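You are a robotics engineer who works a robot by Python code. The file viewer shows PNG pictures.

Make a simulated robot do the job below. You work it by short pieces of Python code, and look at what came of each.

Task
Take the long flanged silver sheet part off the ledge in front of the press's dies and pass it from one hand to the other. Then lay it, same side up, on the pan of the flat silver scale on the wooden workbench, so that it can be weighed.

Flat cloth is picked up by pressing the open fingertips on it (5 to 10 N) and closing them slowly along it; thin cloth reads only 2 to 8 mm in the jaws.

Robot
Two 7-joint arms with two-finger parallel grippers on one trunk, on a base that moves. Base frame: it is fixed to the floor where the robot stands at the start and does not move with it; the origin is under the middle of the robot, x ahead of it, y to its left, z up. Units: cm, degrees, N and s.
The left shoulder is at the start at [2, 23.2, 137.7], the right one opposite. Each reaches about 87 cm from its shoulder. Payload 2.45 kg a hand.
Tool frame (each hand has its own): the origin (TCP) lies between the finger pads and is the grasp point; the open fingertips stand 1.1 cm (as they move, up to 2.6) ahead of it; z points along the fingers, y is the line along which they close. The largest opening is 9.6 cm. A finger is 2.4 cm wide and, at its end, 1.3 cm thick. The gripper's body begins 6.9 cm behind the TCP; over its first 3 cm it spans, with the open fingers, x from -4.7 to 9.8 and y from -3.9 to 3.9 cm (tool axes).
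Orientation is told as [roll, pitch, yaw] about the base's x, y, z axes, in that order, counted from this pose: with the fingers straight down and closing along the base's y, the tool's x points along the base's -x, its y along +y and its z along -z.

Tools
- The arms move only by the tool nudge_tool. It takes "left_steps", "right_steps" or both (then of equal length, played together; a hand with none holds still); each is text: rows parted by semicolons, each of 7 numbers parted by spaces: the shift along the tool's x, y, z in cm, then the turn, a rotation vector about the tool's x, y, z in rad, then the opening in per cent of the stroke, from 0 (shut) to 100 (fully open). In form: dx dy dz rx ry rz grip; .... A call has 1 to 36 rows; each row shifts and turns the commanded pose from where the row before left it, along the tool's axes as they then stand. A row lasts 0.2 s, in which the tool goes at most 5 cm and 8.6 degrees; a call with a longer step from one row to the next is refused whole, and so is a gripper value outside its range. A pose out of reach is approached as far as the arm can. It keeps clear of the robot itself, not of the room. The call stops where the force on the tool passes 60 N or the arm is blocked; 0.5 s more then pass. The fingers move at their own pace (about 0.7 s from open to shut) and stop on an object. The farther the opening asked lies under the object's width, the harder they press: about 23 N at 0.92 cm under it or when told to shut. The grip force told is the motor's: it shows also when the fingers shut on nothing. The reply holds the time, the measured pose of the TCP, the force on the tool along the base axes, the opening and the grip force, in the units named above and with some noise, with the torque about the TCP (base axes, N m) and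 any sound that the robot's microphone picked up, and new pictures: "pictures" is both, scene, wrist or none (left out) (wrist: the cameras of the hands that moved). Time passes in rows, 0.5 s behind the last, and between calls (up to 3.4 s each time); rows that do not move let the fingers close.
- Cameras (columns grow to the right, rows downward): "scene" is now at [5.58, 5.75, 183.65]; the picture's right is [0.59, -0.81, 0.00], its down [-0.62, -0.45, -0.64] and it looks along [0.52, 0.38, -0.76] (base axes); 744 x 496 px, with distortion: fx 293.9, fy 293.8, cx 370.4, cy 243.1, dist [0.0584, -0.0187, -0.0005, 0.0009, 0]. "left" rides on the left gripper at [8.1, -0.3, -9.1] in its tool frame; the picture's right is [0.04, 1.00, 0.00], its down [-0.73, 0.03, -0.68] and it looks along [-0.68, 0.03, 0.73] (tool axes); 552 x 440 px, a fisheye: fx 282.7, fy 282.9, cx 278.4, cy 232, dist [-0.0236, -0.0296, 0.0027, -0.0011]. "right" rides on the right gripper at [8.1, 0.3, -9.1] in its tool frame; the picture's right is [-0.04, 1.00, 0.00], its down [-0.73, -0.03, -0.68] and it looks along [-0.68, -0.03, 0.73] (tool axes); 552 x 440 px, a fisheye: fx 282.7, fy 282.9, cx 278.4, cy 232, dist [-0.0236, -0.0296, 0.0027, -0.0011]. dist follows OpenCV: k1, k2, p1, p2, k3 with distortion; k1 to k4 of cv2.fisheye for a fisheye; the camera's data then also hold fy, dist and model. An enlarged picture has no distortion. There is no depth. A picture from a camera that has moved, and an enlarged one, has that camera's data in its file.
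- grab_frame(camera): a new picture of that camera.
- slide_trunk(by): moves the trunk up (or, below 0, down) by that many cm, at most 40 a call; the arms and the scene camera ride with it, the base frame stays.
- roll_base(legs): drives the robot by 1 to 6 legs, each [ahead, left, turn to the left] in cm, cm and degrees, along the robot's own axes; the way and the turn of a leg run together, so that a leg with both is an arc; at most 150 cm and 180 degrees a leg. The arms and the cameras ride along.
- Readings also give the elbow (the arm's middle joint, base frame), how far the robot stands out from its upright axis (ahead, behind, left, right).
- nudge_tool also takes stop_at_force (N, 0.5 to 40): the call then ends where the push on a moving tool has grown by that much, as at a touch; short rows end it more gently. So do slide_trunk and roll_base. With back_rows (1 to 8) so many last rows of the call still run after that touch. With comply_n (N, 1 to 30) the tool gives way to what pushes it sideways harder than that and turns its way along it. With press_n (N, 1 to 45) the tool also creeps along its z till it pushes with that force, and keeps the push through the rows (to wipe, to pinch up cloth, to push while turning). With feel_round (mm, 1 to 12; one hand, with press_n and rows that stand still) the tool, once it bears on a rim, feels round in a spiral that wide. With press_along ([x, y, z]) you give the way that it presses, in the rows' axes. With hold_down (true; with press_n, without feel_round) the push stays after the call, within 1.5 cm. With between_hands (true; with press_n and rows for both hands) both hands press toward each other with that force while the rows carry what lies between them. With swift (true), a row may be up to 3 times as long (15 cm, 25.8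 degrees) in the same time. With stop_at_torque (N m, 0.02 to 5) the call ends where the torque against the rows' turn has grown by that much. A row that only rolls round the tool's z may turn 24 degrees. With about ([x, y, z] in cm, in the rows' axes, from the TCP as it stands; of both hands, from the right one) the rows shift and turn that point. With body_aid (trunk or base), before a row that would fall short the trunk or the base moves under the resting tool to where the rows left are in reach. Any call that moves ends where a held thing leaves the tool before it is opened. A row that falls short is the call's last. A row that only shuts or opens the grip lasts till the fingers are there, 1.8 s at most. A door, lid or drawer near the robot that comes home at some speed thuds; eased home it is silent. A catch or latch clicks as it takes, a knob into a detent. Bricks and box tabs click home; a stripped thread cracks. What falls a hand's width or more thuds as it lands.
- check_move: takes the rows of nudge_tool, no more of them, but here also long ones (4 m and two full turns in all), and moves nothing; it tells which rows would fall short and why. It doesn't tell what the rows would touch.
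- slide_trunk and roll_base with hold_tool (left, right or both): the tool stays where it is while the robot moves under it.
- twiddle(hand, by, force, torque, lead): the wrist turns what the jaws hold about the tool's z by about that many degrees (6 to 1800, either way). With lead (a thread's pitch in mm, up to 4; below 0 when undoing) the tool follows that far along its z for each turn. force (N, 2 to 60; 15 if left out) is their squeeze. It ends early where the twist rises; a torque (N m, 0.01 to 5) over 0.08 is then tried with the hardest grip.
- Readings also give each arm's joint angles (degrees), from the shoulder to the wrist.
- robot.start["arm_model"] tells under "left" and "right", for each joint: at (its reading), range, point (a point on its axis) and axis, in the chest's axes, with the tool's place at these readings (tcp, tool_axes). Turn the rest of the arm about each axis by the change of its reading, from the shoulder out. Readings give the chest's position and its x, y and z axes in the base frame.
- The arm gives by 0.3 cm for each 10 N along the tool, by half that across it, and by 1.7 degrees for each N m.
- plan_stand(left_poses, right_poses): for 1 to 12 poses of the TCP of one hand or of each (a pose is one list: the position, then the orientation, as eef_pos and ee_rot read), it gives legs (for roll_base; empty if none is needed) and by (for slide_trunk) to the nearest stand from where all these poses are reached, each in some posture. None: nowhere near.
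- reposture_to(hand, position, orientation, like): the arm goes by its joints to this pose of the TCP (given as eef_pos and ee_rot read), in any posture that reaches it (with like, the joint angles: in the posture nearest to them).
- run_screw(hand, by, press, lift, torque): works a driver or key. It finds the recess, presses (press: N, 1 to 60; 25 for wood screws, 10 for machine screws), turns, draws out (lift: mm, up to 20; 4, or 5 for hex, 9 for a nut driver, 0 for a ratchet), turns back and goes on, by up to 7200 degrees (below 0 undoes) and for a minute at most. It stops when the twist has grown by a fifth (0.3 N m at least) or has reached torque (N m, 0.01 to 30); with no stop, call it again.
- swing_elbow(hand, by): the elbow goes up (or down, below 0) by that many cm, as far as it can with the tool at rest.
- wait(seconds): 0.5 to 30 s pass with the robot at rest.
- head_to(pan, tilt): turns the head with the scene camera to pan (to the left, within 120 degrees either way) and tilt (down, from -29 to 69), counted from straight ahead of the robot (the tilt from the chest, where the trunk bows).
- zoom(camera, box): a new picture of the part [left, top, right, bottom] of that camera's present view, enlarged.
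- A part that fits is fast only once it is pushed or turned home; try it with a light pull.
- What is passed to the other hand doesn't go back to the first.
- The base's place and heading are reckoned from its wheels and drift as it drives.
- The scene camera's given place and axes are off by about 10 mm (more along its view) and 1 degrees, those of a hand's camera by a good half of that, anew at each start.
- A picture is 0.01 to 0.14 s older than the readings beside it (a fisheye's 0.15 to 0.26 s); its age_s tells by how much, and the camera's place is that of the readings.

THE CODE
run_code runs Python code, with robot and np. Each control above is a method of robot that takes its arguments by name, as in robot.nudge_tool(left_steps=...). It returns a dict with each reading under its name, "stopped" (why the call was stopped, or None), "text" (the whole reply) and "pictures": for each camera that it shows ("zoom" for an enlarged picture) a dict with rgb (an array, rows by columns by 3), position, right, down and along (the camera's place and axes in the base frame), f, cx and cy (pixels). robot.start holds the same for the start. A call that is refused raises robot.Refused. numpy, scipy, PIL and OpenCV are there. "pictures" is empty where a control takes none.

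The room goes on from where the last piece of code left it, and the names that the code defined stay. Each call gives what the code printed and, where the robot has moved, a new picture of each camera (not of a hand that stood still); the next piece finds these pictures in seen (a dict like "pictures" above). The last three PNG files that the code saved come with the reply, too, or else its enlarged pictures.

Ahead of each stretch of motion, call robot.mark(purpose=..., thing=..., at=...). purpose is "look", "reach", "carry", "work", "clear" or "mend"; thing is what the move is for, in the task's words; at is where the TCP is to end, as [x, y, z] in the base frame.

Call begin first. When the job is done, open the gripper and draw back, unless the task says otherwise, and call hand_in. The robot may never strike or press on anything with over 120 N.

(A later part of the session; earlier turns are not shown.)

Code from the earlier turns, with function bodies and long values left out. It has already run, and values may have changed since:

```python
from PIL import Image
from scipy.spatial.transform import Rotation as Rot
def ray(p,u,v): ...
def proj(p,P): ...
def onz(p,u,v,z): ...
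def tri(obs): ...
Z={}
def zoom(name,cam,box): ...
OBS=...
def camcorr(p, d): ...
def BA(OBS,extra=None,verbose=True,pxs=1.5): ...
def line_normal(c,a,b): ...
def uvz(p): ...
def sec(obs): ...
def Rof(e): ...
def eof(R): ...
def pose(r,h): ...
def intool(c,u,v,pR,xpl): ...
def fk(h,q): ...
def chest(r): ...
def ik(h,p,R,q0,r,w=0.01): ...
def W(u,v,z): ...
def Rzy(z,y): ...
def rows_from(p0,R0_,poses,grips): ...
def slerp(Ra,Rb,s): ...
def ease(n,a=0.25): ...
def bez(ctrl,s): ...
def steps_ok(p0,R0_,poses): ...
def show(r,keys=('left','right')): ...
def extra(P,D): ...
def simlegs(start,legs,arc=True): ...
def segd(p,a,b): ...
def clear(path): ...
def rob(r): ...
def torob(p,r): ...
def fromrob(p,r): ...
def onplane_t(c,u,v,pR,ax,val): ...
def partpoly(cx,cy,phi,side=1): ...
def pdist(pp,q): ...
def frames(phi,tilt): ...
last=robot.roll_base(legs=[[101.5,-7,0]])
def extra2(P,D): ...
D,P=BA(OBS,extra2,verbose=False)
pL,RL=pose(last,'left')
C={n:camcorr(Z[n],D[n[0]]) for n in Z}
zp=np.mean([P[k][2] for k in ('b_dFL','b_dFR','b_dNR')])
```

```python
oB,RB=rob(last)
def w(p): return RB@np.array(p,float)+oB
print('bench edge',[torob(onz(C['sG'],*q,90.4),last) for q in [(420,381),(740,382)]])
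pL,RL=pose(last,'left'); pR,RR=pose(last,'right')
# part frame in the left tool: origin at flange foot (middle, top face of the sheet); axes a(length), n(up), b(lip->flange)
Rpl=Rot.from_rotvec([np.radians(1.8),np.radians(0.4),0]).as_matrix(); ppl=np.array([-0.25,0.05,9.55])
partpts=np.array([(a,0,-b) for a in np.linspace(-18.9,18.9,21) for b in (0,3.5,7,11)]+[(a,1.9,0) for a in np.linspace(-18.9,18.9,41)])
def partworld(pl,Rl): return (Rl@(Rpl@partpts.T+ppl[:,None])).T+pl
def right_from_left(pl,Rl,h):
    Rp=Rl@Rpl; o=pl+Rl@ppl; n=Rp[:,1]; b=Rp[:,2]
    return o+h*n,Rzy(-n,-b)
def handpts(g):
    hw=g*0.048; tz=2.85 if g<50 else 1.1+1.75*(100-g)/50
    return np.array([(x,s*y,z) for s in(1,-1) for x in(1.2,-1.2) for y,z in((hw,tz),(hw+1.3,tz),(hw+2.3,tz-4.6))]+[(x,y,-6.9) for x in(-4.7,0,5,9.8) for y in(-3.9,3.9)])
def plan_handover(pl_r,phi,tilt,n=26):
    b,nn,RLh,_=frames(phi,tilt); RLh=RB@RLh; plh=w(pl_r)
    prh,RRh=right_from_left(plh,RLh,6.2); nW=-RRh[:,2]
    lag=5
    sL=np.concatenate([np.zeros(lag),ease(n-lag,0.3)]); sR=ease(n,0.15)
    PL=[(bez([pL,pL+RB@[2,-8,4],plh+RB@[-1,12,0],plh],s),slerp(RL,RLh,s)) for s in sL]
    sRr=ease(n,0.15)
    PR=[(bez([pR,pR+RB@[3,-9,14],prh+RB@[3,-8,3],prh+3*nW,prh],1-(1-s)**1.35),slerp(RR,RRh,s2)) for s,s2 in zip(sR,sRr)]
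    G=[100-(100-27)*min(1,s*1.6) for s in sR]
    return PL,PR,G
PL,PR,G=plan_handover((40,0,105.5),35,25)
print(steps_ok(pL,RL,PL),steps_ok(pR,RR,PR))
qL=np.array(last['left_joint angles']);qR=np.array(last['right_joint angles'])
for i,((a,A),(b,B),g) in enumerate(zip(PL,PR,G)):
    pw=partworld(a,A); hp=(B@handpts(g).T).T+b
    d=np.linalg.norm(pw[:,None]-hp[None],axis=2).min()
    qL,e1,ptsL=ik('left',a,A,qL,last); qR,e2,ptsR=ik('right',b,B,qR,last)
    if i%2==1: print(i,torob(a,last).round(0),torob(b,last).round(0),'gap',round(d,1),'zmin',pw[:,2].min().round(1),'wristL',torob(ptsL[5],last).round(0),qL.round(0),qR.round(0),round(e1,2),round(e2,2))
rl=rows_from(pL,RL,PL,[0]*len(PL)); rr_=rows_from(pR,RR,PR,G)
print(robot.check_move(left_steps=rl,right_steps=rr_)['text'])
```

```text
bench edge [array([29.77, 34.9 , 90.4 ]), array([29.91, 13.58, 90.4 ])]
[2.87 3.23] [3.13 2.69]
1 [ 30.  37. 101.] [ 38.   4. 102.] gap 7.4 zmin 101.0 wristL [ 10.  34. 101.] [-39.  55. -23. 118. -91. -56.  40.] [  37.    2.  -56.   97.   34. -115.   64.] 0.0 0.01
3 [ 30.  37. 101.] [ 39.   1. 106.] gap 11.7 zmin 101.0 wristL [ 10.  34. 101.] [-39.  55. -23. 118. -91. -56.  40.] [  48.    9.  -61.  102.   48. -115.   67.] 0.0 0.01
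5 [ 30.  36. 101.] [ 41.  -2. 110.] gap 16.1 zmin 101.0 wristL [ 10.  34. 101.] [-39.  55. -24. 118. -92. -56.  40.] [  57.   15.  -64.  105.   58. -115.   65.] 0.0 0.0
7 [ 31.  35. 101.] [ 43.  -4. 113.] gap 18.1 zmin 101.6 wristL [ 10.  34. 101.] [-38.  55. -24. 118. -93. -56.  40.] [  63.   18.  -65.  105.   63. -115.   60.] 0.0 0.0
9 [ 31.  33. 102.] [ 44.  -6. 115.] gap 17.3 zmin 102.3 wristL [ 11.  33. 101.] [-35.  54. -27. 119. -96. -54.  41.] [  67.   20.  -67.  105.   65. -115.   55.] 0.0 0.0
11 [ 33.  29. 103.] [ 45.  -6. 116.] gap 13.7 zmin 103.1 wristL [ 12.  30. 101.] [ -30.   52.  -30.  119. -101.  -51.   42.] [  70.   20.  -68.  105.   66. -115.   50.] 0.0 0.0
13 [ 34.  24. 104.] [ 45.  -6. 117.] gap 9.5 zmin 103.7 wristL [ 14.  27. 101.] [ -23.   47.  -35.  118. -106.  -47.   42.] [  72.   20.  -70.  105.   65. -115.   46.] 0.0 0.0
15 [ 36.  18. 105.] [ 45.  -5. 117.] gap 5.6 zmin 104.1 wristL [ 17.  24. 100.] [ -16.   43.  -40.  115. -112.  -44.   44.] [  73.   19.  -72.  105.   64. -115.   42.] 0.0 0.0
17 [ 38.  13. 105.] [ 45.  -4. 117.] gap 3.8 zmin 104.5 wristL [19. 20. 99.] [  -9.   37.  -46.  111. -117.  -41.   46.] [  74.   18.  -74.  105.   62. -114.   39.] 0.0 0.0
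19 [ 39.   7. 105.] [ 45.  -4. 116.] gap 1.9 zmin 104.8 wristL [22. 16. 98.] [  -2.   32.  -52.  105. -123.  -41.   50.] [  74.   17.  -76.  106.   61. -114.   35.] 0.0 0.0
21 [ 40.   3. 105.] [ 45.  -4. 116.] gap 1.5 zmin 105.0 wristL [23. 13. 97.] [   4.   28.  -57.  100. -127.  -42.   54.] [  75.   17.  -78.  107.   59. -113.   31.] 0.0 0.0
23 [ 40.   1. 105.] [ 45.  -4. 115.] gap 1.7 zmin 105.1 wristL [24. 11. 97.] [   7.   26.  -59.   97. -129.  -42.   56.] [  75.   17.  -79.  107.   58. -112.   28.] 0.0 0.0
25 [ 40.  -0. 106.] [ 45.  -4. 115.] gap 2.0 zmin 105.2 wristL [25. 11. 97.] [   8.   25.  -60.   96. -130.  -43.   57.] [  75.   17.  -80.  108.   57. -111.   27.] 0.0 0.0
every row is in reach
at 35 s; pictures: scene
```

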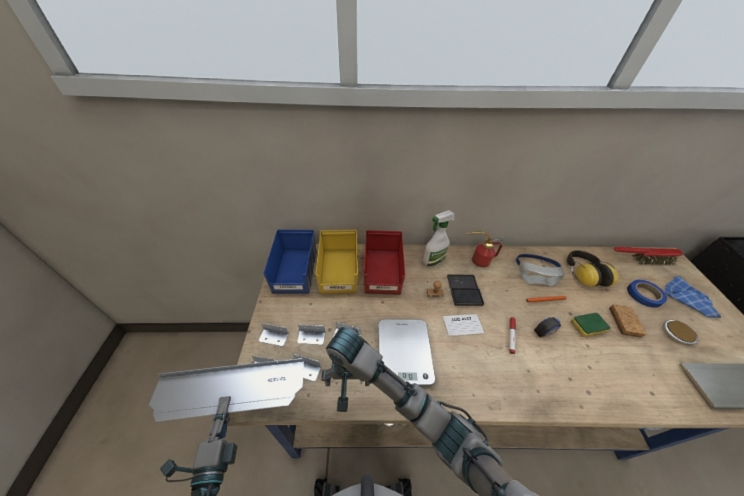

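```python
def plan_handover(pl_r,phi,tilt,n=24):
    b,nn,RLh,_=frames(phi,tilt); RLh=RB@RLh; plh=w(pl_r)
    prh,RRh=right_from_left(plh,RLh,6.3); nW=-RRh[:,2]
    lag=3
    sL=np.concatenate([np.zeros(lag),ease(n-lag-2,0.3),[1,1]]); sR=ease(n,0.15)
    PL=[(bez([pL,pL+RB@[2,-8,3],plh+RB@[-1,12,-0.5],plh],s),slerp(RL,RLh,s)) for s in sL]
    PR=[(bez([pR,pR+RB@[3,-9,16],prh+RB@[3,-8,5],prh+7*nW,prh],1-(1-s)**1.1),slerp(RR,RRh,s)) for s in sR]
    G=[100-(100-27)*min(1,s*1.6) for s in sR]
    return PL,PR,G
PL,PR,G=plan_handover((40,0,105.5),35,25)
gaps=[np.linalg.norm(partworld(a,A)[:,None]-((B@handpts(g).T).T+b)[None],axis=2).min() for (a,A),(b,B),g in zip(PL,PR,G)]
print(np.round(gaps,1),steps_ok(pL,RL,PL),steps_ok(pR,RR,PR))
rl=rows_from(pL,RL,PL,[0]*len(PL)); rr_=rows_from(pR,RR,PR,G)
t=robot.check_move(left_steps=rl,right_steps=rr_)['text']; print(t)
if 'every row is in reach' in t and min(gaps)>1.9:
    robot.mark(purpose='reach', thing='long flanged silver sheet part (pass to the right hand)', at=PR[-1][0].round(1).tolist())
    last=robot.nudge_tool(left_steps=rl,right_steps=rr_,pictures='none'); show(last)
    pL,RL=pose(last,'left'); pR,RR=pose(last,'right')
    print(pL-PL[-1][0],pR-PR[-1][0],'right in left',RL.T@(pR-pL))
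```

```text
[ 6.   7.4  9.1 11.6 13.2 14.2 14.4 14.  12.7 11.2  9.7  8.1  7.   6.6  6.1  5.4  4.8  4.3  4.   3.4  2.9  2.4  2.1  2. ] [3.18 3.57] [3.31 2.91]
every row is in reach
t 40.5 stopped None
left [-115.39, 251.87, 105.16] [114.9, 0.2, -29.0] F [-0.2, -0.4, -4.1] T [-0.21, 0.11, 0.03] w 0.12 18.7 q [7.7, 25.3, -60.8, 96.2, -130.0, -43.1, 56.2] elb [-147.58, 215.8, 106.02]
right [-112.06, 257.16, 115.65] [-23.1, -0.1, 151.4] F [1.2, -0.6, 0.0] T [0.0, 0.04, -0.04] w 2.57 0.0 q [91.5, 18.8, -96.6, 109.6, 70.4, -97.3, 35.5] elb [-84.26, 250.49, 138.16]
base [-111.28, 212.19, 96.0] out [48.7, 30.0, 43.3, 37.3] chest [-111.77, 212.2, 137.62]
["left joints allow a turn about the tool's z of: [250.0, -120.0]", "right joints allow a turn about the tool's z of: [140.0, -210.0]"]
[ 0.07 -0.13 -0.34] [ 0.2  -0.1   0.28] right in left [-0.31  6.89 10.08]
at 40 s; pictures: scene, right, left
```

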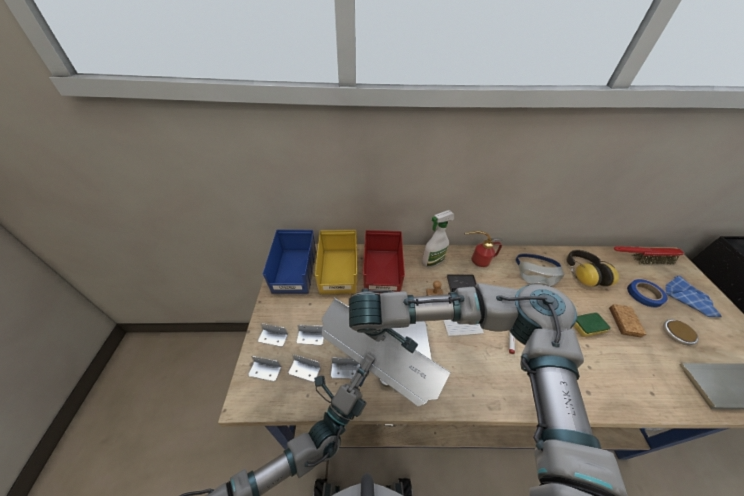

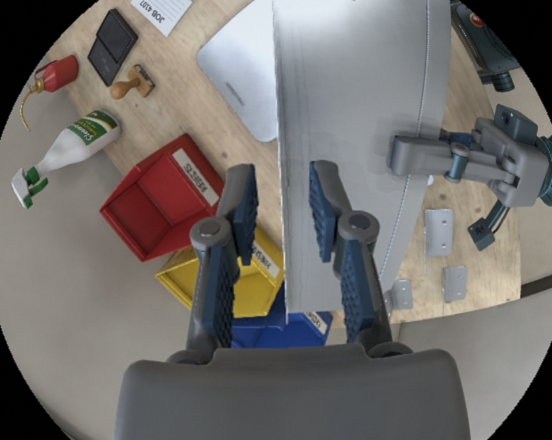

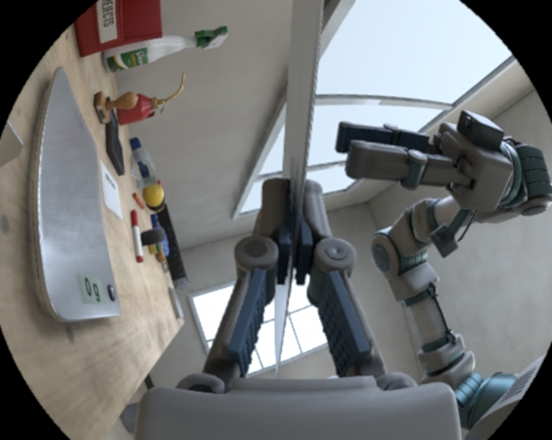

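```python
zoom('rH','right',[190,90,400,330]); zoom('lH','left',[260,90,400,230]); zoom('rH2','right',[380,60,552,260]);
r6=last
```

```text
at 40 s; pictures: 075_zoom.png, 076_zoom.png, 077_zoom.png
```

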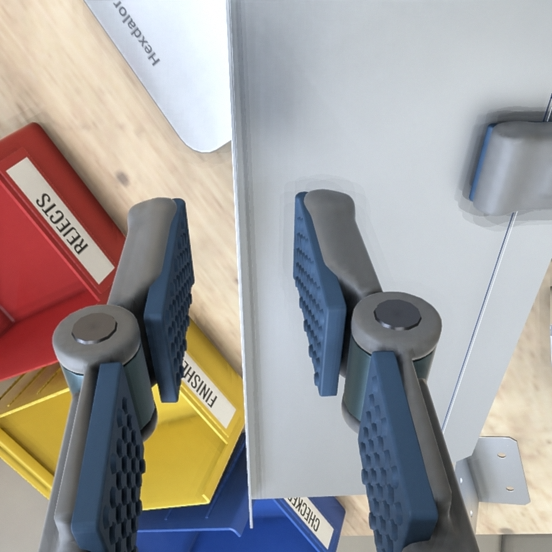

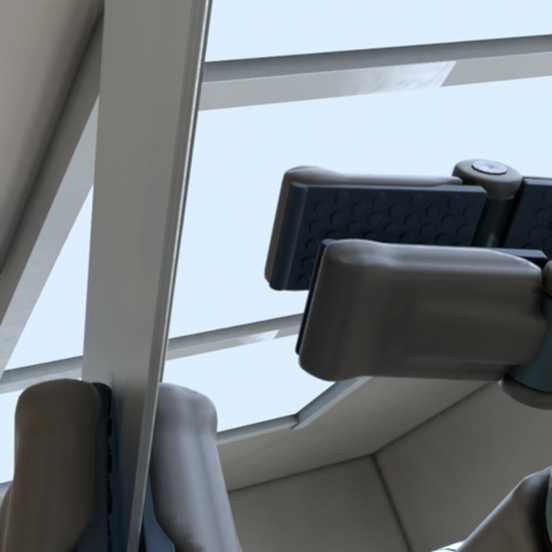

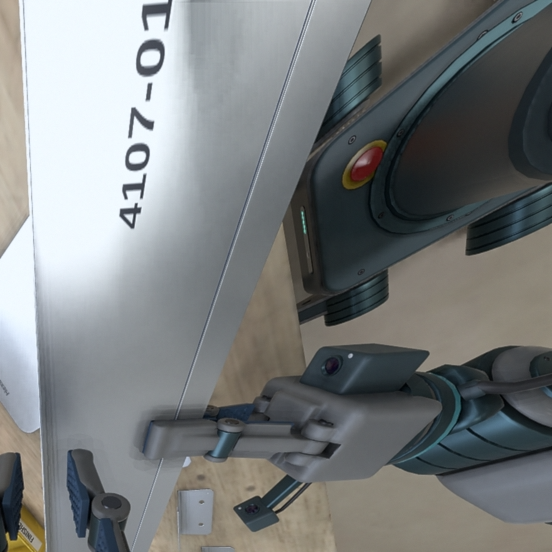

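```python
C={n:camcorr(Z[n],D[n[0]]) for n in Z}
pL,RL=pose(last,'left'); pR,RR=pose(last,'right'); c=C['rH']
Image.fromarray(Z['rH']['rgb']).crop((200,300,400,552)).resize((800,1008),Image.LANCZOS).save('a.png')
g=Z['rH']['rgb'].astype(float).mean(2)
for row in (20,150,260,380,480):
    u0=int(228+row*0.046); print(row,u0-6,g[row-1:row+2,u0-6:u0+18].mean(0).round(0))
print('knuckles',onplane_t(c,94,327,(pR,RR),0,1.35),onplane_t(c,397,313,(pR,RR),0,1.35))
print('tips',onplane_t(c,184,199,(pR,RR),0,1.1),onplane_t(c,296,194,(pR,RR),0,1.1))
for zt in (4.7,4.95,5.2): print(zt,[onplane_t(c,*q,(pR,RR),2,zt) for q in [(228,10),(235,200),(245,400),(251,525)]])
for zs in (6.5,6.85,7.2): print(zs,'line',[onplane_t(c,*q,(pR,RR),2,zs) for q in [(514,213),(443,452)]],'edge',[onplane_t(c,*q,(pR,RR),2,zs) for q in [(551,258),(475,446)]],'end',[onplane_t(c,*q,(pR,RR),2,zs) for q in [(262,498),(360,494)]])
# expected part frame in right tool
o=pL+RL@ppl; print('expected foot in right',RR.T@(o-pR),'axes',RR.T@RL@Rpl)
c=C['lH']
print('rear underside edge',[onplane_t(c,*q,(pL,RL),2,9.4) for q in [(104,10),(83,370)]])
for t in ([1.1,1.3,2.85],[-1.1,1.3,2.85],[1.1,-1.3,2.85],[-1.1,-1.3,2.85]): print(t,proj(c,pR+RR@t),RL.T@(pR+RR@t-pL))
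print('tips seen',[onplane_t(c,*q,(pL,RL),2,zz) for q,zz in [((296,352),8.65),((322,241),8.65),((272,288),11.25),((291,184),11.25)]])
```

```text
20 222 [254. 254. 254. 254. 230. 204. 211. 191. 169. 163. 143. 147. 150. 149. 142. 137. 141. 144. 142. 152. 157. 157. 156. 158.]
150 228 [168. 167. 168. 202. 236. 203. 205. 178. 182. 166. 157. 159. 160. 161. 150. 137. 139. 140. 144. 153. 154. 153. 153. 159.]
260 233 [224. 227. 230. 231. 255. 243. 234. 199. 162. 162. 164. 164. 164. 163. 156. 143. 138. 139. 146. 154. 154. 155. 161. 172.]
380 239 [135. 136. 135. 164. 240. 234. 207. 161. 154. 159. 159. 160. 160. 159. 148. 142. 144. 147. 156. 159. 162. 166. 173. 181.]
480 244 [ 56.  56.  49. 121. 230. 209. 177. 152. 159. 160. 161. 162. 155. 149. 151. 148. 149. 159. 170. 169. 170. 173. 179. 180.]
knuckles [ 1.35 -2.82 -2.03] [ 1.35  2.71 -1.97]
tips [ 1.1  -1.45  3.07] [1.1  1.39 3.08]
4.7 [array([ 4.93, -0.15,  4.7 ]), array([ 0.12, -0.16,  4.7 ]), array([-8.57, -0.08,  4.7 ]), array([-18.21,  -0.  ,   4.7 ])]
4.95 [array([ 4.88, -0.15,  4.95]), array([-0.01, -0.16,  4.95]), array([-8.86, -0.08,  4.95]), array([-18.67,  -0.  ,   4.95])]
5.2 [array([ 4.82, -0.15,  5.2 ]), array([-0.15, -0.16,  5.2 ]), array([-9.14, -0.08,  5.2 ]), array([-19.12,   0.  ,   5.2 ])]
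6.5 line [array([-1.77,  9.04,  6.5 ]), array([-15.05,   9.57,   6.5 ])] edge [array([-3.65, 10.91,  6.5 ]), array([-14.65,  11.03,   6.5 ])] end [array([-18.68,   0.65,   6.5 ]), array([-18.61,   5.91,   6.5 ])]
6.85 line [array([-1.98,  9.24,  6.85]), array([-15.55,   9.78,   6.85])] edge [array([-3.9 , 11.15,  6.85]), array([-15.14,  11.27,   6.85])] end [array([-19.25,   0.67,   6.85]), array([-19.18,   6.04,   6.85])]
7.2 line [array([-2.19,  9.44,  7.2 ]), array([-16.05,   9.99,   7.2 ])] edge [array([-4.15, 11.39,  7.2 ]), array([-15.63,  11.51,   7.2 ])] end [array([-19.83,   0.69,   7.2 ]), array([-19.76,   6.17,   7.2 ])]
expected foot in right [-0.06  0.31  6.85] axes [[-1. -0.  0.]
 [-0.  0. -1.]
 [ 0. -1. -0.]]
rear underside edge [array([ 4.83, -0.12,  9.4 ]), array([-2.3 , -0.05,  9.4 ])]
[1.1, 1.3, 2.85] [277.22 360.11] [-1.42  4.08  8.7 ]
[-1.1, 1.3, 2.85] [299.84 262.62] [0.78 4.08 8.68]
[1.1, -1.3, 2.85] [256.12 303.15] [-1.4  4.  11.3]
[-1.1, -1.3, 2.85] [275.06 210.71] [ 0.8   4.   11.28]
tips seen [array([-1.18,  4.42,  8.65]), array([1.26, 4.41, 8.65]), array([-0.98,  4.28, 11.25]), array([ 1.4 ,  4.22, 11.25])]
at 40 s; pictures: a.png
```

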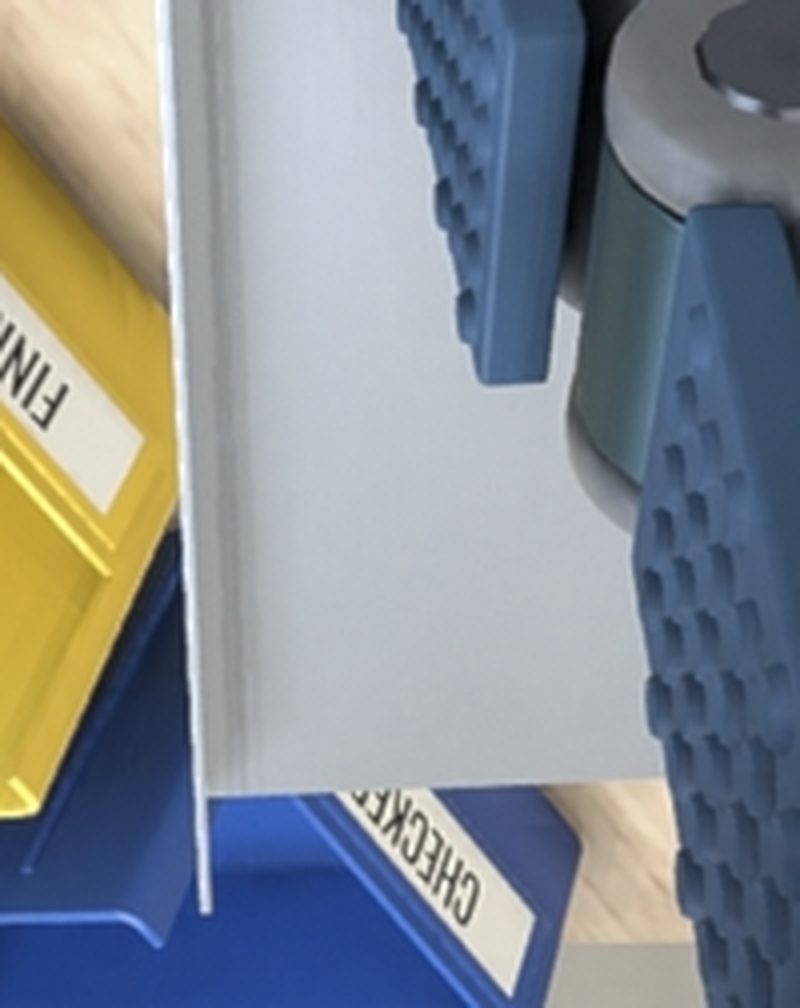

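```python
robot.mark(purpose='reach', thing='long flanged silver sheet part (pass to the right hand)', at=(pR+RR@[0,-0.08,4.0]).round(1).tolist())
dz=[0.3,0.5,0.5,0.5,0.5,0.45,0.35,0.25,0.15,0.12,0.1,0.1,0.1,0.1,0.1,0.1,0.1,0.1]
print(np.cumsum(dz))
rows='; '.join(f'0 {-0.04 if i<2 else 0} {d} 0 0 {0.002 if i<2 else 0} 18' for i,d in enumerate(dz))
pR0,RR0=pR,RR
last=robot.nudge_tool(right_steps=rows,stop_at_force=2,pictures='none'); show(last)
pL,RL=pose(last,'left'); pR,RR=pose(last,'right'); print(RR0.T@(pR-pR0),'right in left',RL.T@(pR-pL))
zoom('rI','right',[190,90,400,330]); zoom('lI','left',[260,90,400,230]);
```

```text
[0.3  0.8  1.3  1.8  2.3  2.75 3.1  3.35 3.5  3.62 3.72 3.82 3.92 4.02 4.12 4.22 4.32 4.42]
t 44.3 stopped None
left [-115.47, 251.95, 105.19] [114.6, 0.2, -28.9] F [-0.6, 1.8, -6.7] T [-0.34, 0.18, 0.04] w 0.12 19.0 q [7.5, 25.3, -60.6, 96.3, -129.8, -42.7, 55.9] elb [-147.71, 215.46, 106.36]
right [-111.35, 258.92, 111.54] [-23.0, 0.0, 151.4] F [-0.2, -1.1, 1.3] T [-0.04, -0.01, -0.01] w 1.72 0.0 q [87.9, 19.6, -99.3, 106.6, 65.7, -93.6, 33.4] elb [-83.65, 250.47, 135.8]
base [-111.28, 212.18, 96.0] out [49.9, 30.0, 43.3, 38.0] chest [-111.77, 212.22, 137.62]
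["right joints allow a turn about the tool's z of: [150.0, -210.0]"]
[-0.21 -0.12  4.52] right in left [-0.22  2.41 10.  ]
at 44 s; pictures: scene, right, 079_zoom.png, 080_zoom.png
```

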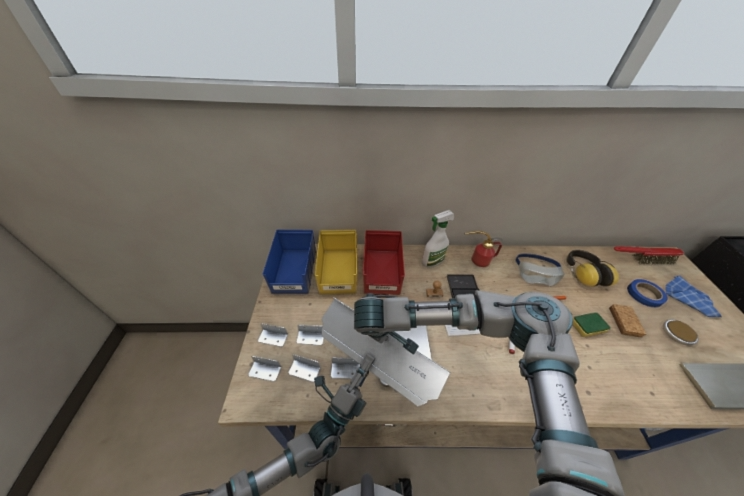

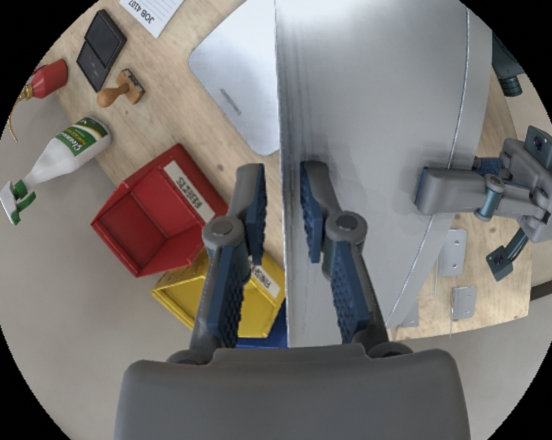

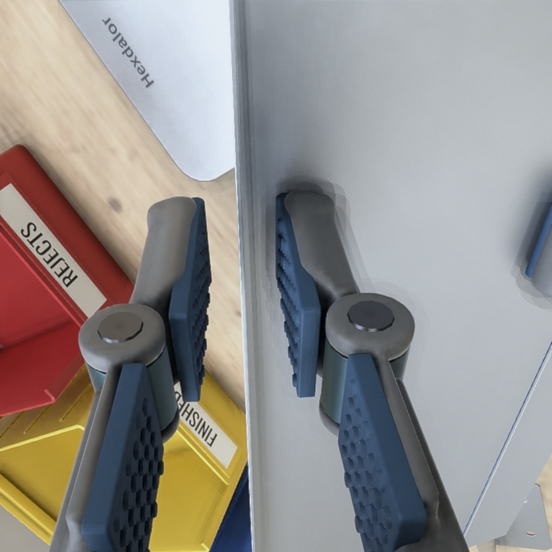

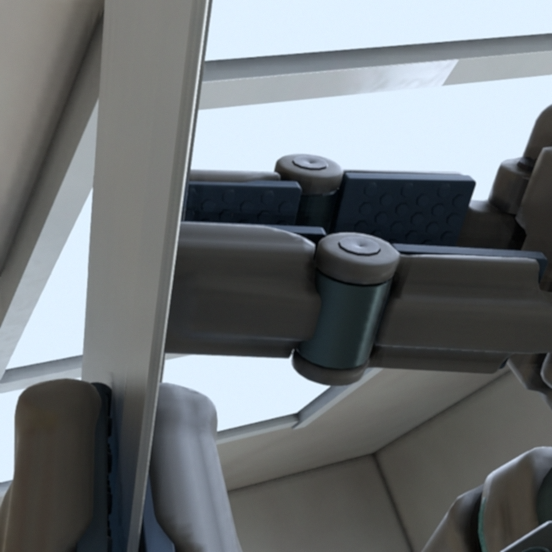

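```python
robot.mark(purpose='reach', thing='long flanged silver sheet part (pass to the right hand)', at=pR.round(1).tolist())
last=robot.nudge_tool(right_steps='0 0 0 0 0 0 0; 0 0 0 0 0 0 0; 0 0 0 0 0 0 0',pictures='none'); show(last)
zoom('rJ','right',[190,90,400,330]); zoom('lJ','left',[260,90,400,230]); Z['rJfull']=robot.grab_frame(camera='right')['pictures']['right']; r7=last
```

```text
t 45.5 stopped None
left [-115.5, 251.91, 105.14] [114.7, 0.1, -28.8] F [-0.3, -0.8, -6.7] T [-0.21, 0.15, 0.0] w 0.12 19.3 q [7.5, 25.3, -60.7, 96.3, -129.8, -42.9, 56.0] elb [-147.71, 215.46, 106.36]
right [-111.34, 258.92, 111.54] [-23.3, -0.1, 151.4] F [0.6, 1.3, 1.5] T [0.06, 0.0, -0.06] w 0.13 18.8 q [87.9, 19.6, -99.4, 106.8, 65.4, -93.7, 33.7] elb [-83.65, 250.47, 135.8]
base [-111.28, 212.18, 96.0] out [49.2, 30.0, 43.2, 38.0] chest [-111.77, 212.22, 137.62]
["right joints allow a turn about the tool's z of: [150.0, -210.0]"]
at 46 s; pictures: scene, right, 083_zoom.png, 084_zoom.png
```

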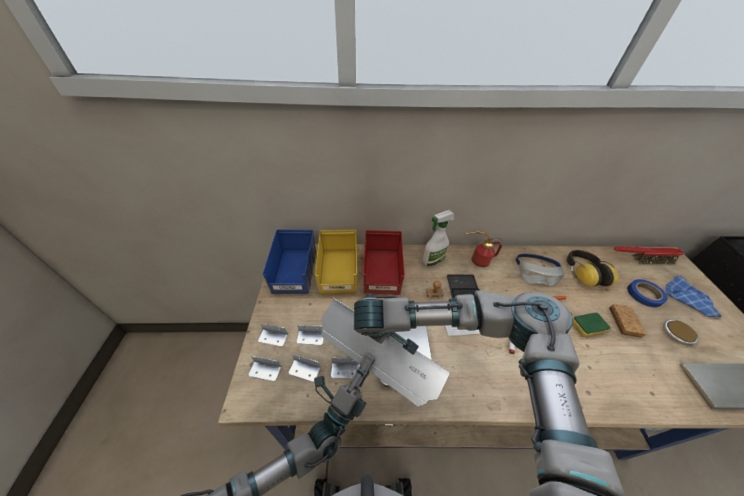

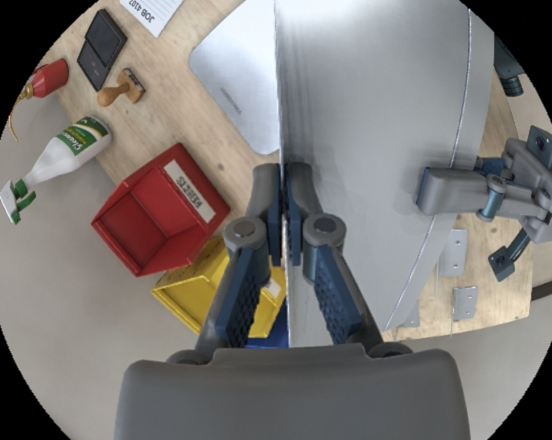

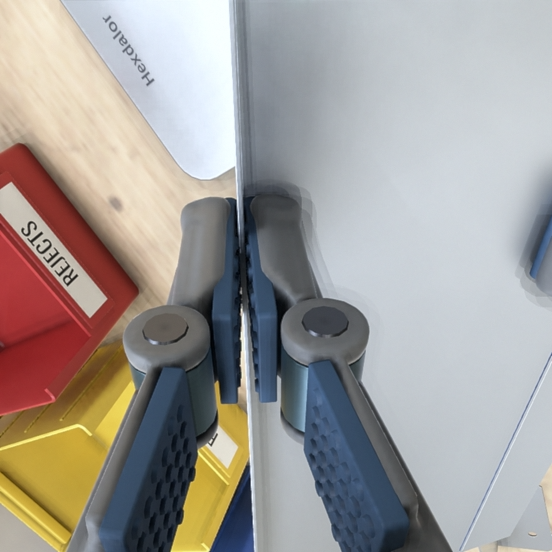

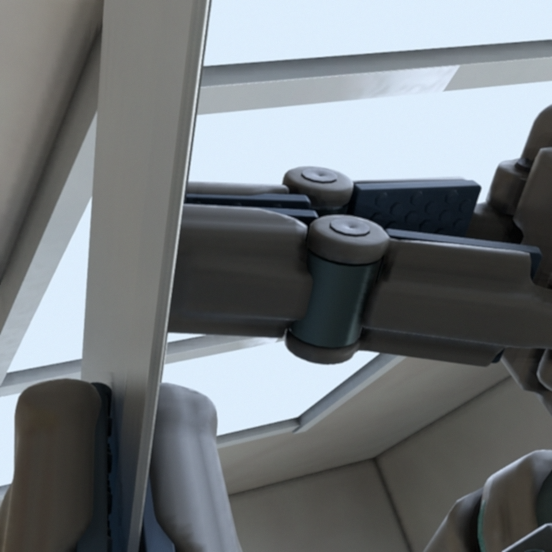

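```python
robot.mark(purpose='clear', thing='long flanged silver sheet part (left hand lets go)', at=pL.round(1).tolist())
last=robot.nudge_tool(left_steps='0 0 0 0 0 0 8; 0 0 0 0 0 0 15; 0 0 0 0 0 0 22; 0 0 0 0 0 0 30; 0 0 0 0 0 0 30; 0 0 0 0 0 0 30; 0 0 0 0 0 0 30',pictures='none'); show(last)
zoom('rK','right',[190,90,400,330]); zoom('lK','left',[215,100,395,330]); Z['rKfull']=robot.grab_frame(camera='right')['pictures']['right']; r8=last
```

```text
t 47.5 stopped None
left [-115.46, 251.91, 105.41] [114.7, 0.2, -28.8] F [-0.8, -0.8, -0.5] T [0.02, -0.03, 0.01] w 2.85 0.1 q [7.5, 25.3, -60.6, 96.5, -129.7, -42.7, 55.8] elb [-147.71, 215.46, 106.36]
right [-111.32, 258.92, 111.31] [-23.4, -0.1, 151.5] F [-0.5, 0.1, 0.7] T [0.15, -0.04, 0.03] w 0.13 19.3 q [87.8, 19.5, -99.6, 106.7, 65.2, -93.6, 33.8] elb [-83.67, 250.12, 135.95]
base [-111.28, 212.18, 96.0] out [49.2, 30.0, 43.3, 38.0] chest [-111.77, 212.21, 137.62]
["left joints allow a turn about the tool's z of: [250.0, -120.0]"]
at 48 s; pictures: scene, left, 088_zoom.png, 089_zoom.png
```

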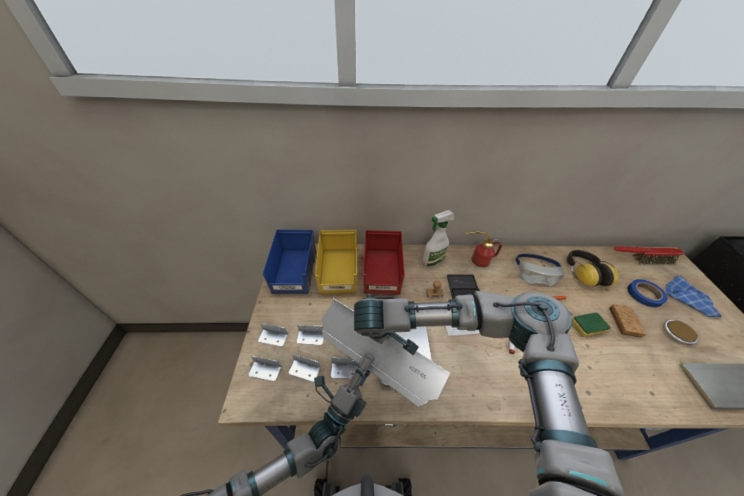

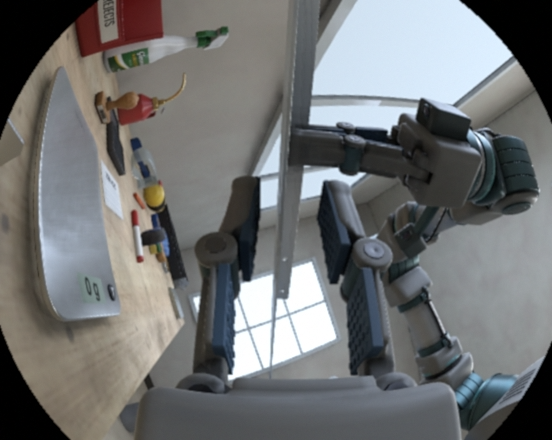

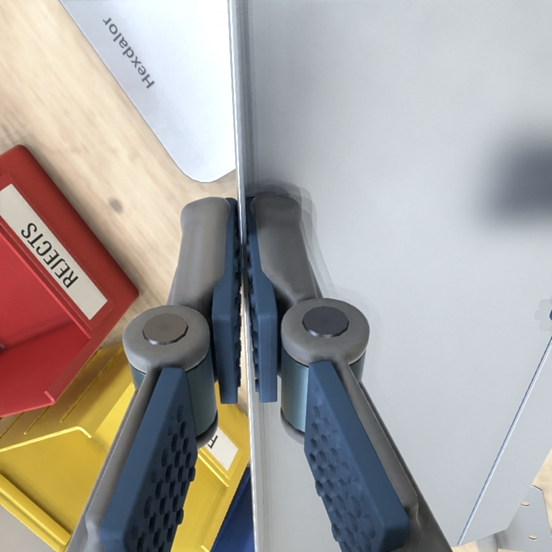

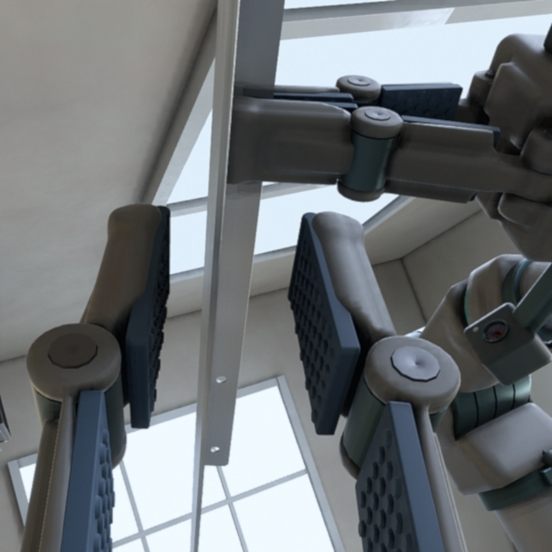

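```python
C={n:camcorr(Z[n],D[n[0]]) for n in Z}
pL,RL=pose(last,'left'); pR,RR=pose(last,'right')
Image.fromarray(Z['lK']['rgb']).crop((160,0,320,552)).resize((480,1656),Image.LANCZOS).crop((0,0,480,1656)).save('a.png')
print('line',[onplane_t(C['rK'],*q,(pR,RR),1,9.15) for q in [(551,338),(462,540)]],'before',[onplane_t(C['rJ'],*q,(pR,RR),1,9.15) for q in [(551,337),(466,540)]])
print('edge',[onplane_t(C['rK'],*q,(pR,RR),1,11.0) for q in [(551,428),(503,540)]])
X,e=tri([(C['lK'],220,380),(C['lK'],220,380)]) if False else (None,None)
for q in [(220,380),(214,449),(228,465)]: print('left cam flange pt',onplane_t(C['lK'],*q,(pR,RR),1,0.0))
for nm,(n,q) in {'binL':('sD',(170,262)),'binR':('sD',(284,266)),'stamp':('sD',(366,273)),'ink':('sD',(450,299)),'pen':('sD',(626,446))}.items(): print(nm,torob(onz(C[n],*q,90.4),last))
for q in [(283,347),(281,422),(253,196),(243,112)]: print('brk',torob(onz(C['rF'],*q,90.5 if q[1]!=422 else 94.5),last))
# pan seen again from the hands
cr=camcorr(Z['rKfull'],D['r'])
print('pan by right cam',[torob(onz(C['rK'],*q,92.3),last) for q in [(62,0),(172,163),(225,177)]])
cl=camcorr(seen['left'],D['l']); print('key',proj(cl,P['b_key']),'disp',proj(cl,P['b_dFL']),proj(cl,P['b_dFR']))
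for phi in (28,32,35,38):
  for cx,cy in ((53.5,-15),(54,-15),(54,-15.5),(54.5,-15),(54.5,-15.5),(55,-15.5)):
    pp=partpoly(cx,cy,phi)
    print(phi,cx,cy,'brk',round(pdist(pp,(55.6,2.6)),1),'key',round(pdist(pp,(41.5,-17.7))-1,1),'disp',round(pdist(pp,(42.6,-15.2)),1),'bin',round(73.3-pp[:,0].max(),1))
```

```text
line [array([-3.76,  9.15,  2.09]), array([-15.29,   9.15,   1.76])] before [array([-3.85,  9.15,  2.09]), array([-15.2 ,   9.15,   1.57])]
edge [array([-8.64, 11.  ,  2.51]), array([-15.55,  11.  ,   1.83])]
left cam flange pt [12.31  0.    1.27]
left cam flange pt [17.87  0.    1.19]
left cam flange pt [19.36  0.    0.31]
binL [73.    1.53 90.4 ]
binR [ 72.69 -12.57  90.4 ]
stamp [ 71.86 -22.63  90.4 ]
ink [ 68.32 -32.34  90.4 ]
pen [ 50.28 -47.76  90.4 ]
brk [55.52  2.59 90.5 ]
brk [55.76  2.64 94.5 ]
brk [45.59  2.2  90.5 ]
brk [41.71  2.29 90.5 ]
pan by right cam [array([ 60.62, -16.13,  92.3 ]), array([60.83, -5.95, 92.3 ]), array([58.15, -3.64, 92.3 ])]
key [114.43 291.59] disp [ 82.24 271.97] [105.1  279.44]
28 53.5 -15 brk 0.7 key 1.9 disp 3.1 bin 6.9
28 54 -15 brk 0.7 key 2.4 disp 3.6 bin 6.4
28 54 -15.5 brk 1.2 key 2.6 disp 3.8 bin 6.4
28 54.5 -15 brk 1.0 key 2.8 disp 4.0 bin 5.9
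28 54.5 -15.5 brk 1.4 key 3.0 disp 4.2 bin 5.9
28 55 -15.5 brk 1.7 key 3.5 disp 4.7 bin 5.4
32 53.5 -15 brk 1.2 key 1.3 disp 2.7 bin 5.9
32 54 -15 brk 1.6 key 1.8 disp 3.2 bin 5.4
32 54 -15.5 brk 1.9 key 2.0 disp 3.4 bin 5.4
32 54.5 -15 brk 2.0 key 2.2 disp 3.6 bin 4.9
32 54.5 -15.5 brk 2.3 key 2.5 disp 3.9 bin 4.9
32 55 -15.5 brk 2.7 key 2.9 disp 4.3 bin 4.4
35 53.5 -15 brk 2.0 key 0.9 disp 2.4 bin 5.2
35 54 -15 brk 2.4 key 1.3 disp 2.8 bin 4.7
35 54 -15.5 brk 2.7 key 1.6 disp 3.1 bin 4.7
35 54.5 -15 brk 2.8 key 1.7 disp 3.2 bin 4.2
35 54.5 -15.5 brk 3.1 key 2.0 disp 3.5 bin 4.2
35 55 -15.5 brk 3.5 key 2.4 disp 3.9 bin 3.7
38 53.5 -15 brk 2.8 key 0.4 disp 2.1 bin 4.5
38 54 -15 brk 3.2 key 0.8 disp 2.5 bin 4.0
38 54 -15.5 brk 3.5 key 1.1 disp 2.8 bin 4.0
38 54.5 -15 brk 3.6 key 1.2 disp 2.9 bin 3.5
38 54.5 -15.5 brk 3.9 key 1.5 disp 3.2 bin 3.5
38 55 -15.5 brk 4.3 key 1.9 disp 3.6 bin 3.0
at 48 s; pictures: a.png
```

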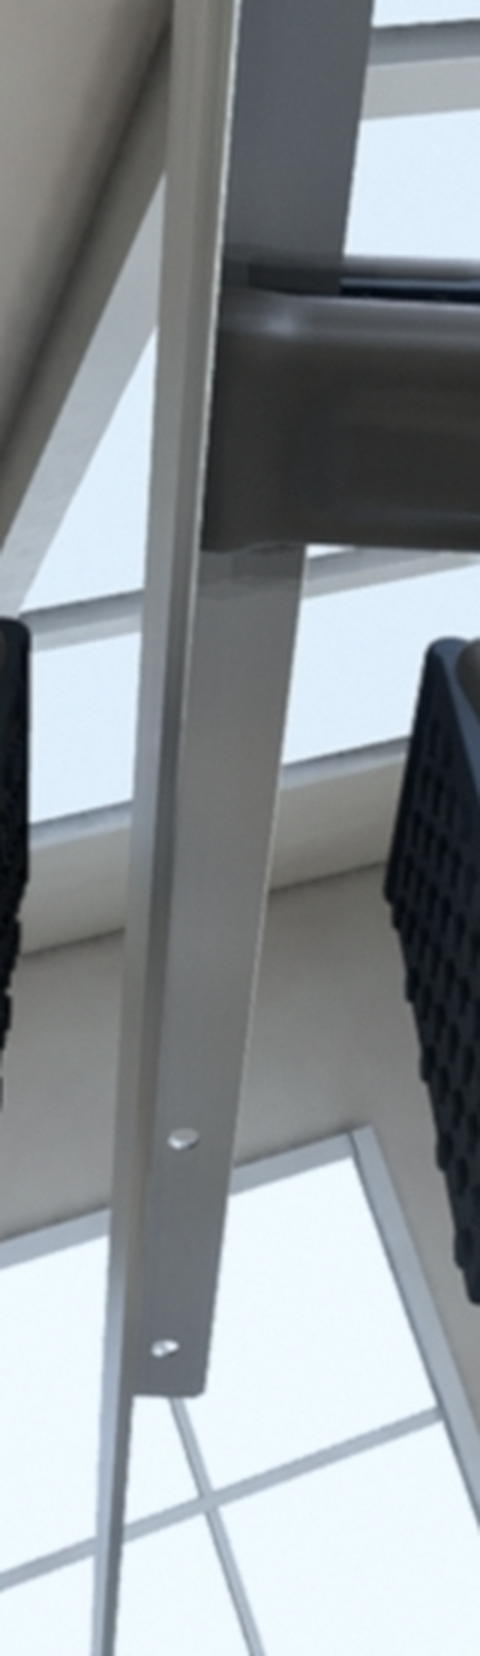

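```python
oB,RB=rob(last)
pL,RL=pose(last,'left'); pR,RR=pose(last,'right')
ZP=92.3; PHI=34; COM=np.array([54.0,-15.0,ZP])
mm=np.array([np.cos(np.radians(PHI)),-np.sin(np.radians(PHI)),0]); LIP=COM-6.4*mm
lip_t=np.array([0.2,11.0,2.6])   # underside of the lip's middle, in the right tool
def place_pose(tilt,h):
    R=RB@frames(PHI,tilt)[3]; return w(LIP+[0,0,h])-R@lip_t,R
ppts_t=np.array([(0.2+a,b,2.5) for a in np.linspace(-18.9,18.9,39) for b in (0,3.5,7)]+[(0.2+a,b,2.6) for a in np.linspace(-15.7,15.7,33) for b in (9,11)]+[(0.2+s*17.1,9.1,2.6) for s in(1,-1)])
brk=np.array([w(p) for p in [(55.6+0.27*i,2.6+i,z) for i in range(9) for z in (92,93.5,94.9)]+[(45.6,2.2+i,z) for i in range(9) for z in (92,93.5,94.9)]])
n=22
prePl,preR=place_pose(19,1.6)
sR=np.concatenate([np.zeros(3),ease(n-3,0.3)])
PR=[(bez([pR,pR+RB@(8*mm),prePl+[0,0,8],prePl],s),slerp(RR,preR,s)) for s in sR]
restR=RB@frames(20,0)[2]; restP=w([30,21,105])
sL=np.concatenate([ease(16,0.2),np.ones(n-16)])
PL=[(bez([pL,pL-10*RL[:,2],w([31,12,104]),restP],s),slerp(RL,restR,max(0,(s-0.2)/0.8))) for s in sL]
GL=[min(60,30+4*i) for i in range(1,n+1)]
print(steps_ok(pL,RL,PL),steps_ok(pR,RR,PR))
qL=np.array(last['left_joint angles']);qR=np.array(last['right_joint angles'])
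for i,((a,A),(b,B),g) in enumerate(zip(PL,PR,GL)):
    pw=(B@ppts_t.T).T+b; lip=A.T@(b+B@lip_t-a)
    qL,e1,ptsL=ik('left',a,A,qL,last); qR,e2,ptsR=ik('right',b,B,qR,last)
    print(i,torob(a,last).round(0),torob(b,last).round(0),'lip in left',lip.round(1),'brk',np.linalg.norm(pw[:,None]-brk[None],axis=2).min().round(1),'wristL',torob(ptsL[5],last).round(0),round(e1,2),round(e2,2))
rl=rows_from(pL,RL,PL,GL); rr_=rows_from(pR,RR,PR,[0]*n)
fin=[place_pose(t,h) for t,h in((12,.5),(6,0.1),(0,0),(0,-0.5),(0,8))]
print(robot.check_move(left_steps=rl+'; 0 0 0 0 0 0 60'*5,right_steps=rows_from(pR,RR,PR+fin,[0]*(n+5)))['text'])
```

```text
[2.   2.81] [1.68 0.33]
0 [ 40.   0. 105.] [ 46.  -5. 111.] lip in left [-0.5 -0.4 -0.8] brk 9.7 wristL [24. 11. 97.] 0.0 0.0
1 [ 39.   1. 105.] [ 46.  -5. 111.] lip in left [-0.5 -0.4  0.2] brk 9.7 wristL [24. 12. 96.] 0.0 0.0
2 [ 38.   2. 104.] [ 46.  -5. 111.] lip in left [-0.7 -0.5  1.9] brk 9.7 wristL [22. 13. 96.] 0.0 0.0
3 [ 36.   3. 104.] [ 47.  -5. 111.] lip in left [-1.  -0.9  3.9] brk 9.7 wristL [21. 14. 95.] 0.0 0.0
4 [ 35.   4. 103.] [ 47.  -5. 111.] lip in left [-1.6 -1.3  6.1] brk 9.7 wristL [19. 15. 95.] 0.0 0.0
5 [ 34.   6. 103.] [ 48.  -6. 111.] lip in left [-2.5 -1.7  8.4] brk 9.7 wristL [18. 16. 96.] 0.0 0.0
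6 [ 33.   7. 103.] [ 48.  -6. 111.] lip in left [-3.7 -2.1 10.9] brk 9.6 wristL [16. 17. 97.] 0.0 0.0
7 [ 33.   9. 103.] [ 50.  -7. 111.] lip in left [-5.3 -2.6 13.4] brk 9.5 wristL [15. 19. 98.] 0.0 0.0
8 [ 32.  11. 103.] [ 51.  -8. 111.] lip in left [-7.3 -3.1 16.1] brk 9.3 wristL [14. 20. 99.] 0.0 0.0
9 [ 31.  12. 104.] [ 52. -10. 110.] lip in left [-9.6 -3.5 18.5] brk 9.2 wristL [ 13.  21. 100.] 0.0 0.0
10 [ 31.  14. 104.] [ 53. -11. 110.] lip in left [-12.2  -3.9  20.8] brk 8.8 wristL [ 12.  23. 101.] 0.0 0.0
11 [ 31.  16. 104.] [ 54. -12. 109.] lip in left [-15.   -4.2  22.8] brk 7.9 wristL [ 12.  24. 102.] 0.0 0.0
12 [ 30.  18. 105.] [ 54. -13. 108.] lip in left [-17.9  -4.4  24.6] brk 7.0 wristL [ 11.  26. 103.] 0.0 0.0
13 [ 30.  20. 105.] [ 55. -14. 107.] lip in left [-20.5  -4.7  26.1] brk 6.0 wristL [ 11.  27. 104.] 0.0 0.0
14 [ 30.  21. 105.] [ 56. -15. 106.] lip in left [-22.3  -5.3  27.1] brk 5.0 wristL [ 11.  28. 105.] 0.0 0.0
15 [ 30.  21. 105.] [ 56. -16. 105.] lip in left [-23.3  -6.3  27.8] brk 3.9 wristL [ 11.  28. 105.] 0.0 0.0
16 [ 30.  21. 105.] [ 56. -16. 104.] lip in left [-23.7  -7.6  28.3] brk 3.0 wristL [ 11.  28. 105.] 0.0 0.0
17 [ 30.  21. 105.] [ 57. -16. 102.] lip in left [-23.9  -8.8  28.5] brk 2.4 wristL [ 11.  28. 105.] 0.0 0.0
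18 [ 30.  21. 105.] [ 57. -17. 101.] lip in left [-24.   -9.8  28.6] brk 2.1 wristL [ 11.  28. 105.] 0.0 0.0
19 [ 30.  21. 105.] [ 57. -17. 101.] lip in left [-24.1 -10.5  28.7] brk 2.2 wristL [ 11.  28. 105.] 0.0 0.0
20 [ 30.  21. 105.] [ 57. -17. 100.] lip in left [-24.1 -10.9  28.7] brk 2.2 wristL [ 11.  28. 105.] 0.0 0.0
21 [ 30.  21. 105.] [ 57. -17. 100.] lip in left [-24.1 -11.1  28.7] brk 2.2 wristL [ 11.  28. 105.] 0.0 0.0
every row is in reach
at 48 s; pictures: scene
```

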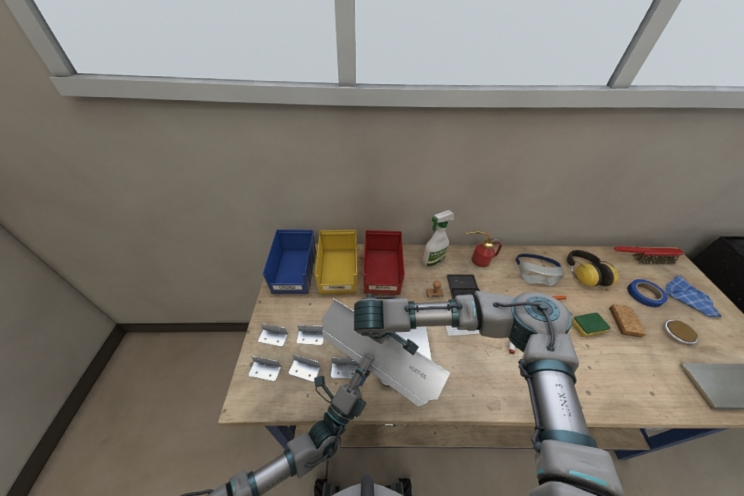

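```python
robot.mark(purpose='carry', thing='long flanged silver sheet part, to the pan of the scale', at=place_pose(0,0)[0].round(1).tolist())
last=robot.nudge_tool(left_steps=rl,right_steps=rr_,pictures='none'); show(last)
pL,RL=pose(last,'left'); pR,RR=pose(last,'right'); print(pR-prePl,'lip',torob(pR+RR@lip_t,last))
zoom('sM','scene',[340,280,480,400]); r9=last
```

```text
t 52.8 stopped None
left [-135.36, 239.87, 104.83] [90.1, -0.2, -14.3] F [0.4, -0.1, 0.3] T [-0.01, 0.02, -0.01] w 5.73 0.0 q [-29.0, 57.0, -37.4, 128.1, -98.6, -41.1, 33.5] elb [-161.73, 200.6, 119.05]
right [-100.78, 270.33, 100.07] [-19.3, 0.0, 151.6] F [0.4, -0.4, 0.2] T [0.13, -0.06, 0.0] w 0.13 19.4 q [77.7, 28.8, -102.3, 84.1, 60.3, -72.9, 9.2] elb [-77.96, 248.4, 130.28]
base [-111.28, 212.19, 96.0] out [59.3, 30.0, 59.1, 44.6] chest [-111.69, 212.23, 137.78]
["left joints allow a turn about the tool's z of: [260.0, -140.0]", "right joints allow a turn about the tool's z of: [230.0, -190.0]"]
[-0.08 -0.    0.13] lip [ 48.75 -11.3   93.98]
at 53 s; pictures: scene, right, left, 095_zoom.png
```

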